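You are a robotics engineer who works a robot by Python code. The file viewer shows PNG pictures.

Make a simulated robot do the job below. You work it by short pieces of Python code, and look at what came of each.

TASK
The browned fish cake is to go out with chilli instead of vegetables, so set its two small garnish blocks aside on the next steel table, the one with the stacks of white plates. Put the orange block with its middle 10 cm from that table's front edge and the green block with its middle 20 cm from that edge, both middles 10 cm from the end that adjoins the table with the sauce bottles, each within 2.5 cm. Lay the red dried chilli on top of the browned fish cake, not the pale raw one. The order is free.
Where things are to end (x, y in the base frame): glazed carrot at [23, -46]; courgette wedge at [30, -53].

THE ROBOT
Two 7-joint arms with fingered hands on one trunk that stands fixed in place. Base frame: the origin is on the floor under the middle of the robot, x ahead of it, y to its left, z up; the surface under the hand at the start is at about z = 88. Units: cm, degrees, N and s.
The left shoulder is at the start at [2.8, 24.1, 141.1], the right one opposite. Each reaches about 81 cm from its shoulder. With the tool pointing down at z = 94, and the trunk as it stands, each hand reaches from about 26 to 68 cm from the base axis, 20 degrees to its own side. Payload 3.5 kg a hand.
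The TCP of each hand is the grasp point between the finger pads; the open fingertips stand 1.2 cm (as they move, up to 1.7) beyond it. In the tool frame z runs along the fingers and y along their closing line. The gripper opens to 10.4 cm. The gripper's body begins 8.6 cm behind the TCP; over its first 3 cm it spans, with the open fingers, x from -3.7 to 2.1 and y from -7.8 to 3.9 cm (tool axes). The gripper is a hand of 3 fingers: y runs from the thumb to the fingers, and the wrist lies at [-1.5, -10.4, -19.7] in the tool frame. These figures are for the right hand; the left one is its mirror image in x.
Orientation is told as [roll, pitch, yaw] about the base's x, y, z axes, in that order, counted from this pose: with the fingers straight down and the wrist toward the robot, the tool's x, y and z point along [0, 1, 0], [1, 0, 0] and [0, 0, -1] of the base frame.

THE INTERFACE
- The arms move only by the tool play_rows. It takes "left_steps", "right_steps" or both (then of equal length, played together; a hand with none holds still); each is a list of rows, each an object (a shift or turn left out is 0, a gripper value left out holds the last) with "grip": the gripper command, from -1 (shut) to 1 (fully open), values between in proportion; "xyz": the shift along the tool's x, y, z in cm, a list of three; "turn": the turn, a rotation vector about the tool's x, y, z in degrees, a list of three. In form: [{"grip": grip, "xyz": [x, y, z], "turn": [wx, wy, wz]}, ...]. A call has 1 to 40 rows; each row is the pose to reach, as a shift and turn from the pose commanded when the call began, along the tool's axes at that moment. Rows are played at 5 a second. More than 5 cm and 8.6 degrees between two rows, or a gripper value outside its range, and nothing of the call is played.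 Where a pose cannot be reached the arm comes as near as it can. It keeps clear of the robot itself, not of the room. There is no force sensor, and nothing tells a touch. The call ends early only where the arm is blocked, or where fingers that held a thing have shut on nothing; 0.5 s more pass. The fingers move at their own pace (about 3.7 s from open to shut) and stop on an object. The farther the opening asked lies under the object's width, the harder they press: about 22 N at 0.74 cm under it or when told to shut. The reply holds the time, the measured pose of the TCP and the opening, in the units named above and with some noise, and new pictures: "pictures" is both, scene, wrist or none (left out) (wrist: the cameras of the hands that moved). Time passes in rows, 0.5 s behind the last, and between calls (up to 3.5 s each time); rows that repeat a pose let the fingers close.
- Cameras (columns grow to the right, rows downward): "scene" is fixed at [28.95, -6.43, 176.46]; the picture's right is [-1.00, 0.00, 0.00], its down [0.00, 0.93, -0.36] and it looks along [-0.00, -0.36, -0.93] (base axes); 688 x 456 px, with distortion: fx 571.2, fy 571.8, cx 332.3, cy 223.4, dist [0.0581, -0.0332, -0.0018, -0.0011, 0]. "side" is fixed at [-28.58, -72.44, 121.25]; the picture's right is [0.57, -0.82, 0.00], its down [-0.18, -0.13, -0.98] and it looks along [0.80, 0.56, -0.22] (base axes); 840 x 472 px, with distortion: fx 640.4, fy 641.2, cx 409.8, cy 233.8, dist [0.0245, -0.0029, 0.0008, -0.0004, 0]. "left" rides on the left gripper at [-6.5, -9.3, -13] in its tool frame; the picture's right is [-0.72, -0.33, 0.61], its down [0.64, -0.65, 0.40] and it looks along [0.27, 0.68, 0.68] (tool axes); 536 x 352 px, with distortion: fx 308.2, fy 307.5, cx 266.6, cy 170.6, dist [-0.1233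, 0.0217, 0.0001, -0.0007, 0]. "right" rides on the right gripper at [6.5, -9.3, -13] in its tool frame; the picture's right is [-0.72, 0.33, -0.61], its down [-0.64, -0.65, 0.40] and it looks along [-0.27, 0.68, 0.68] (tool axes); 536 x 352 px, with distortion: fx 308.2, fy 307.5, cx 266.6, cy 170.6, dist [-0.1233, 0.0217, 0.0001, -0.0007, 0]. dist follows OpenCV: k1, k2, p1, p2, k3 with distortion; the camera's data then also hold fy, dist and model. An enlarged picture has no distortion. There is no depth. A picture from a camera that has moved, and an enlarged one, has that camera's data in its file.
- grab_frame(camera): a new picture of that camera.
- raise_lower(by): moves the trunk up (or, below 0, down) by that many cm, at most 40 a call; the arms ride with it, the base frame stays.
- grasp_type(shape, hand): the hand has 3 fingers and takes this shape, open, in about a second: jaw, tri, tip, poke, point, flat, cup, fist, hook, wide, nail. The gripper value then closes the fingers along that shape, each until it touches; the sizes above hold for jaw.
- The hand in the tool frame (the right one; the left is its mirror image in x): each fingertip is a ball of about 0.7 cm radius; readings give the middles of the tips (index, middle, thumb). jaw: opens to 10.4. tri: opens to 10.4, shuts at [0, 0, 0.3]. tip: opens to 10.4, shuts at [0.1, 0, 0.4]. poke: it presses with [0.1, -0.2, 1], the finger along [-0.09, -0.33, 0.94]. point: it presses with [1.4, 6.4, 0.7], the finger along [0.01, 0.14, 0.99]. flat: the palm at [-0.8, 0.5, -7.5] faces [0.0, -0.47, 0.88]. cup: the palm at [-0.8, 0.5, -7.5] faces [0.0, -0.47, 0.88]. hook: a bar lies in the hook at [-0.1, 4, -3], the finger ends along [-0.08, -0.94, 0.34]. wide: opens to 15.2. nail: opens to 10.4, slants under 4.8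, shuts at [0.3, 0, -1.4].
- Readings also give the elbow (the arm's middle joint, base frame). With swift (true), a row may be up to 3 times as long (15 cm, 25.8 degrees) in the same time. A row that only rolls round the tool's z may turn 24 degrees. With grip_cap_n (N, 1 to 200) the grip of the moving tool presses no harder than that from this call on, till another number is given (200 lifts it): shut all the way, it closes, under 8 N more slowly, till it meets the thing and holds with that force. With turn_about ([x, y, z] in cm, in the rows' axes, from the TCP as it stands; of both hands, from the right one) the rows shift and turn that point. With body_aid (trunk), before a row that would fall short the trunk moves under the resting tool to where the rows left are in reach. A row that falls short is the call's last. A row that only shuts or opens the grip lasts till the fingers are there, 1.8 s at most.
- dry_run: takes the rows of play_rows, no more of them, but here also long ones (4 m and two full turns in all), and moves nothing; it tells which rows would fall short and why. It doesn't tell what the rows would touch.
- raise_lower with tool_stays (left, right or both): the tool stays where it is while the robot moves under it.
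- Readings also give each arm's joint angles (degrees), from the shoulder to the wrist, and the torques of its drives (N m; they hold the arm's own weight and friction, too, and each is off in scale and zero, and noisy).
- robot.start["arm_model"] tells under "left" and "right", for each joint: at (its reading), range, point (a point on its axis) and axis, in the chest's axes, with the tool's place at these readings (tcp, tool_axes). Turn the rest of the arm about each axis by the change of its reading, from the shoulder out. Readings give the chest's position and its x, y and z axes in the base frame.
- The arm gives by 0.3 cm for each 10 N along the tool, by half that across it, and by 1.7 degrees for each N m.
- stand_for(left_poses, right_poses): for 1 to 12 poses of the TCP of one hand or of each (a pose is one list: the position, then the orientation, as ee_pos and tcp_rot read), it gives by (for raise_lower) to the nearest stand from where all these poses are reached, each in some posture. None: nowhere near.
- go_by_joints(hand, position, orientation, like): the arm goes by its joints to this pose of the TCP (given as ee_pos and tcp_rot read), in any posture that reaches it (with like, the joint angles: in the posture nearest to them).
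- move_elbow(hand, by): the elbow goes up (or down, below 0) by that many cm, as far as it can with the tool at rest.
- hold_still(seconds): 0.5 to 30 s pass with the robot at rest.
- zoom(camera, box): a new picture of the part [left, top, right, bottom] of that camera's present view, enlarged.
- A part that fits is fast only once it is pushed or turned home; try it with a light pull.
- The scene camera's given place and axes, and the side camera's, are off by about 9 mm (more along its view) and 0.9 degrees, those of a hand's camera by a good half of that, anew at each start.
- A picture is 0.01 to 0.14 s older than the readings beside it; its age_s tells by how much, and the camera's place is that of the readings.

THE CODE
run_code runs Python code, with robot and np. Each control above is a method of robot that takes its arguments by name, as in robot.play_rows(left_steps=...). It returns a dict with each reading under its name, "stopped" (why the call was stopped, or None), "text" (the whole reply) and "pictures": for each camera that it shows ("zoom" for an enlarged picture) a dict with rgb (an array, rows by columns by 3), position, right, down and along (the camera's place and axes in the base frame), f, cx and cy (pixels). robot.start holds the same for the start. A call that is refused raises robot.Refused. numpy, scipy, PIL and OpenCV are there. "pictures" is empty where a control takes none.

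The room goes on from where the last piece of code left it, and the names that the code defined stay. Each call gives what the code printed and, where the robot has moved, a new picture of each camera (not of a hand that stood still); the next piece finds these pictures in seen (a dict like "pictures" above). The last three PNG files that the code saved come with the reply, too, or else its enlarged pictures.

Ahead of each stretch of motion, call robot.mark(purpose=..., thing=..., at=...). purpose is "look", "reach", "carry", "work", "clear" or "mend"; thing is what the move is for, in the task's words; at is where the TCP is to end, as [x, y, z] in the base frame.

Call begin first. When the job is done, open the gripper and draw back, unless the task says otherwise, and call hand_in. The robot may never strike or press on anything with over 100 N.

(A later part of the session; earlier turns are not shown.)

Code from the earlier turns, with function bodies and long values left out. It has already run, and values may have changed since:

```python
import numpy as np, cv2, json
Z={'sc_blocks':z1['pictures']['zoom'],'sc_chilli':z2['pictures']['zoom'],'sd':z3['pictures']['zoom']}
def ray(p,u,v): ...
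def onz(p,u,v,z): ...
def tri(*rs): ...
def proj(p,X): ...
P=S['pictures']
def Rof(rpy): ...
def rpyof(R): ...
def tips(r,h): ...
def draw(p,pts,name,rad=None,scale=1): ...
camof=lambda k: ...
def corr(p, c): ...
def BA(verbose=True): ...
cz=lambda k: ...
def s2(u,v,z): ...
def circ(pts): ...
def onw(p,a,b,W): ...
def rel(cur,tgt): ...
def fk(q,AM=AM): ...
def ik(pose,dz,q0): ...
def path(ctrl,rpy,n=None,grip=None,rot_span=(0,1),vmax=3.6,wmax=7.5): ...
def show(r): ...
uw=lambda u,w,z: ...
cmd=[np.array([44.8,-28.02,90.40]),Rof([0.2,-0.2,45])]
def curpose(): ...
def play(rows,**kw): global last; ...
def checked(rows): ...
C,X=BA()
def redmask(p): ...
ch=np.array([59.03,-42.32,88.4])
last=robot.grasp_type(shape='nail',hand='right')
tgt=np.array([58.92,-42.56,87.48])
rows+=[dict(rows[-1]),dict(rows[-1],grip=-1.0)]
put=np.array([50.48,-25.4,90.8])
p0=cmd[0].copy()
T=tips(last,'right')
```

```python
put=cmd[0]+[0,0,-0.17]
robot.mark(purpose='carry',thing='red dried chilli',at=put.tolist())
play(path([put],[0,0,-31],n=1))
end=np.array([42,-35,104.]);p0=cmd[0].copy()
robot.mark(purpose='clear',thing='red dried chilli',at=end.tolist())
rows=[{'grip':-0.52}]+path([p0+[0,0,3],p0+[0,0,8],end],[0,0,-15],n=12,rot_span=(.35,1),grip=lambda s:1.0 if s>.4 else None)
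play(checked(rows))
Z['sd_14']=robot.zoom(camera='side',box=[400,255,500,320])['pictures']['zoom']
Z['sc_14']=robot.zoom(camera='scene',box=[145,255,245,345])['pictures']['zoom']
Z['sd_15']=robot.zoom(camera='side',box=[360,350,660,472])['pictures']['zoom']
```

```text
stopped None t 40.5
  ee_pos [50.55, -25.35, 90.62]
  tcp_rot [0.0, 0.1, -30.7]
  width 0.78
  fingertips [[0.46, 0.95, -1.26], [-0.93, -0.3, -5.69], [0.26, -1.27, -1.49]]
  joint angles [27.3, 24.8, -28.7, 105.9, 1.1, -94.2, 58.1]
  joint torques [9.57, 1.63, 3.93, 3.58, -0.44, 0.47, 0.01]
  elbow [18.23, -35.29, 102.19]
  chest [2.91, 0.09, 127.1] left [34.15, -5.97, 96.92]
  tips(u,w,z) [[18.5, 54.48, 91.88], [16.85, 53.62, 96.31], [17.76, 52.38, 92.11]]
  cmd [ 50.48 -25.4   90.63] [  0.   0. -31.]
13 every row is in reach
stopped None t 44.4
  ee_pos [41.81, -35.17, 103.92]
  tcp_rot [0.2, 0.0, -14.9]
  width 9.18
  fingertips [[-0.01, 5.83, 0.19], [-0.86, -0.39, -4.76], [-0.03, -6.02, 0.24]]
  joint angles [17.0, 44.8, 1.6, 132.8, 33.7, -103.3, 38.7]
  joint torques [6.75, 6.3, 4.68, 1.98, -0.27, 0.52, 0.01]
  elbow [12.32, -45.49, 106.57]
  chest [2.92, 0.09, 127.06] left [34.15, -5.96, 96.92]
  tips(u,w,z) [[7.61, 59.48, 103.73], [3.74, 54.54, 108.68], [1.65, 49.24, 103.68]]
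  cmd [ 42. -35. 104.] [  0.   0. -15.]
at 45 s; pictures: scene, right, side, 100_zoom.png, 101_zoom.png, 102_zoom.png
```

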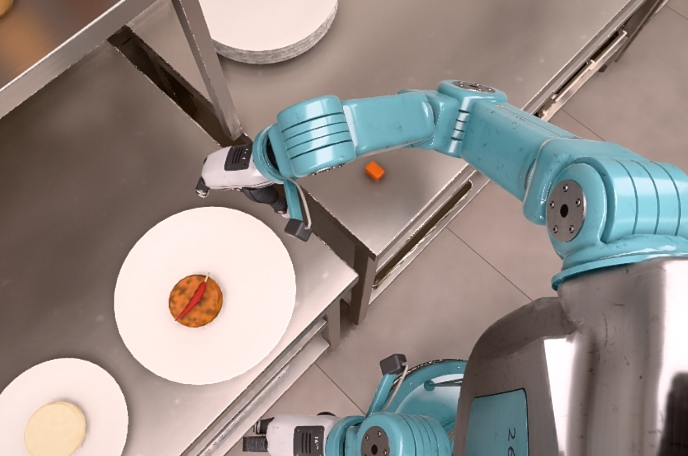

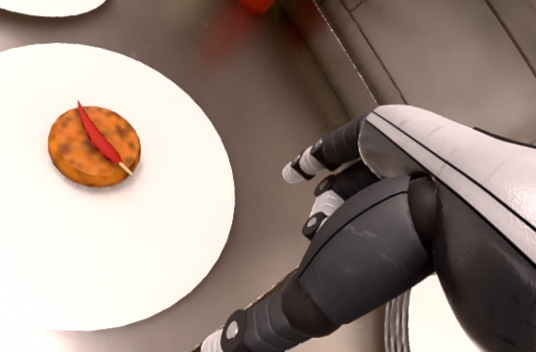

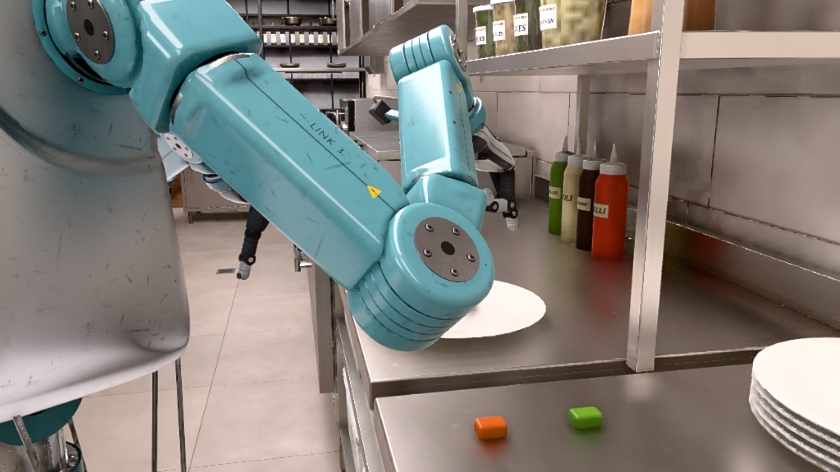

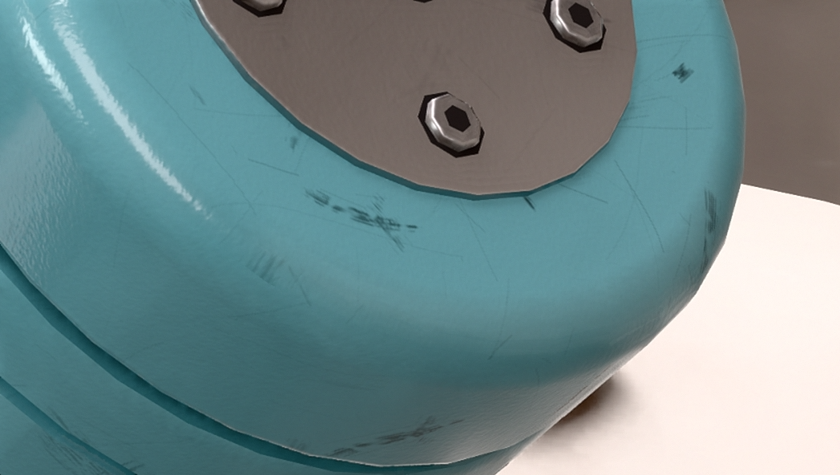

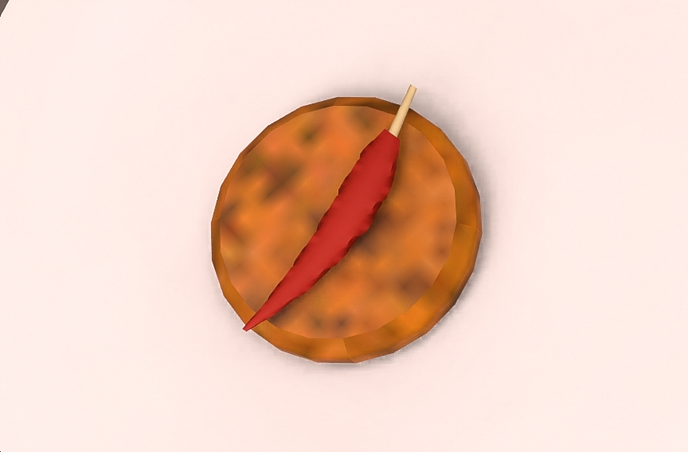

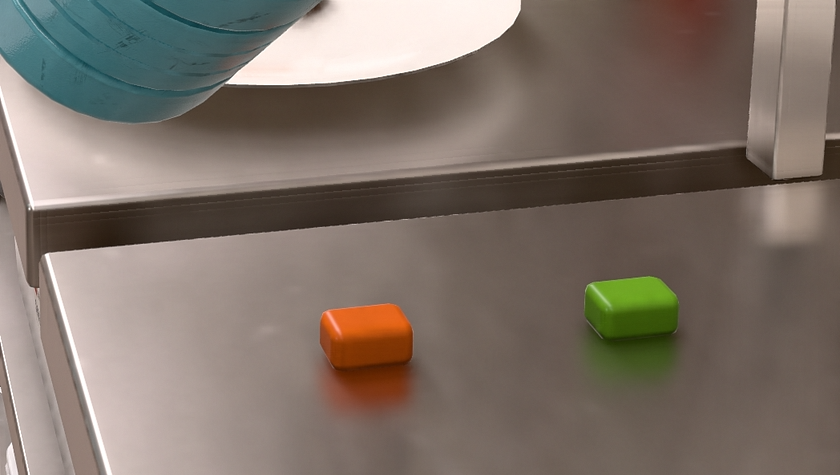

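```python
p=cz('sd_15');sc=corr(P['scene'],C['scene'])
e0,e1,f1=onz(p,43,254,87.95),onz(p,835,179,87.95),onz(p,101,472,87.95)
dl=lambda x,a,b:abs(np.cross(np.r_[(b-a)[:2],0],np.r_[(x-a)[:2],0])[2])/np.linalg.norm((b-a)[:2])
for n,a,b in(('orange',(366.5,336),(374.5,170.5)),('green',(631.5,307.5),(331.5,133))):
    x=onz(p,*a,88.7);print(n,'side',x,'scene',onz(sc,*b,88.7),'from front',round(dl(x,e0,f1),2),'from end',round(dl(x,e0,e1),2))
```

```text
orange side [ 23.42 -46.23  88.7 ] scene [ 23.16 -46.57  88.7 ] from front 10.26 from end 9.75
green side [ 30.48 -53.27  88.7 ] scene [ 30.25 -53.64  88.7 ] from front 20.23 from end 9.73
at 45 s; pictures: none, as the robot has not moved
```

Request:
hand_in()

```text
Handed in.
```

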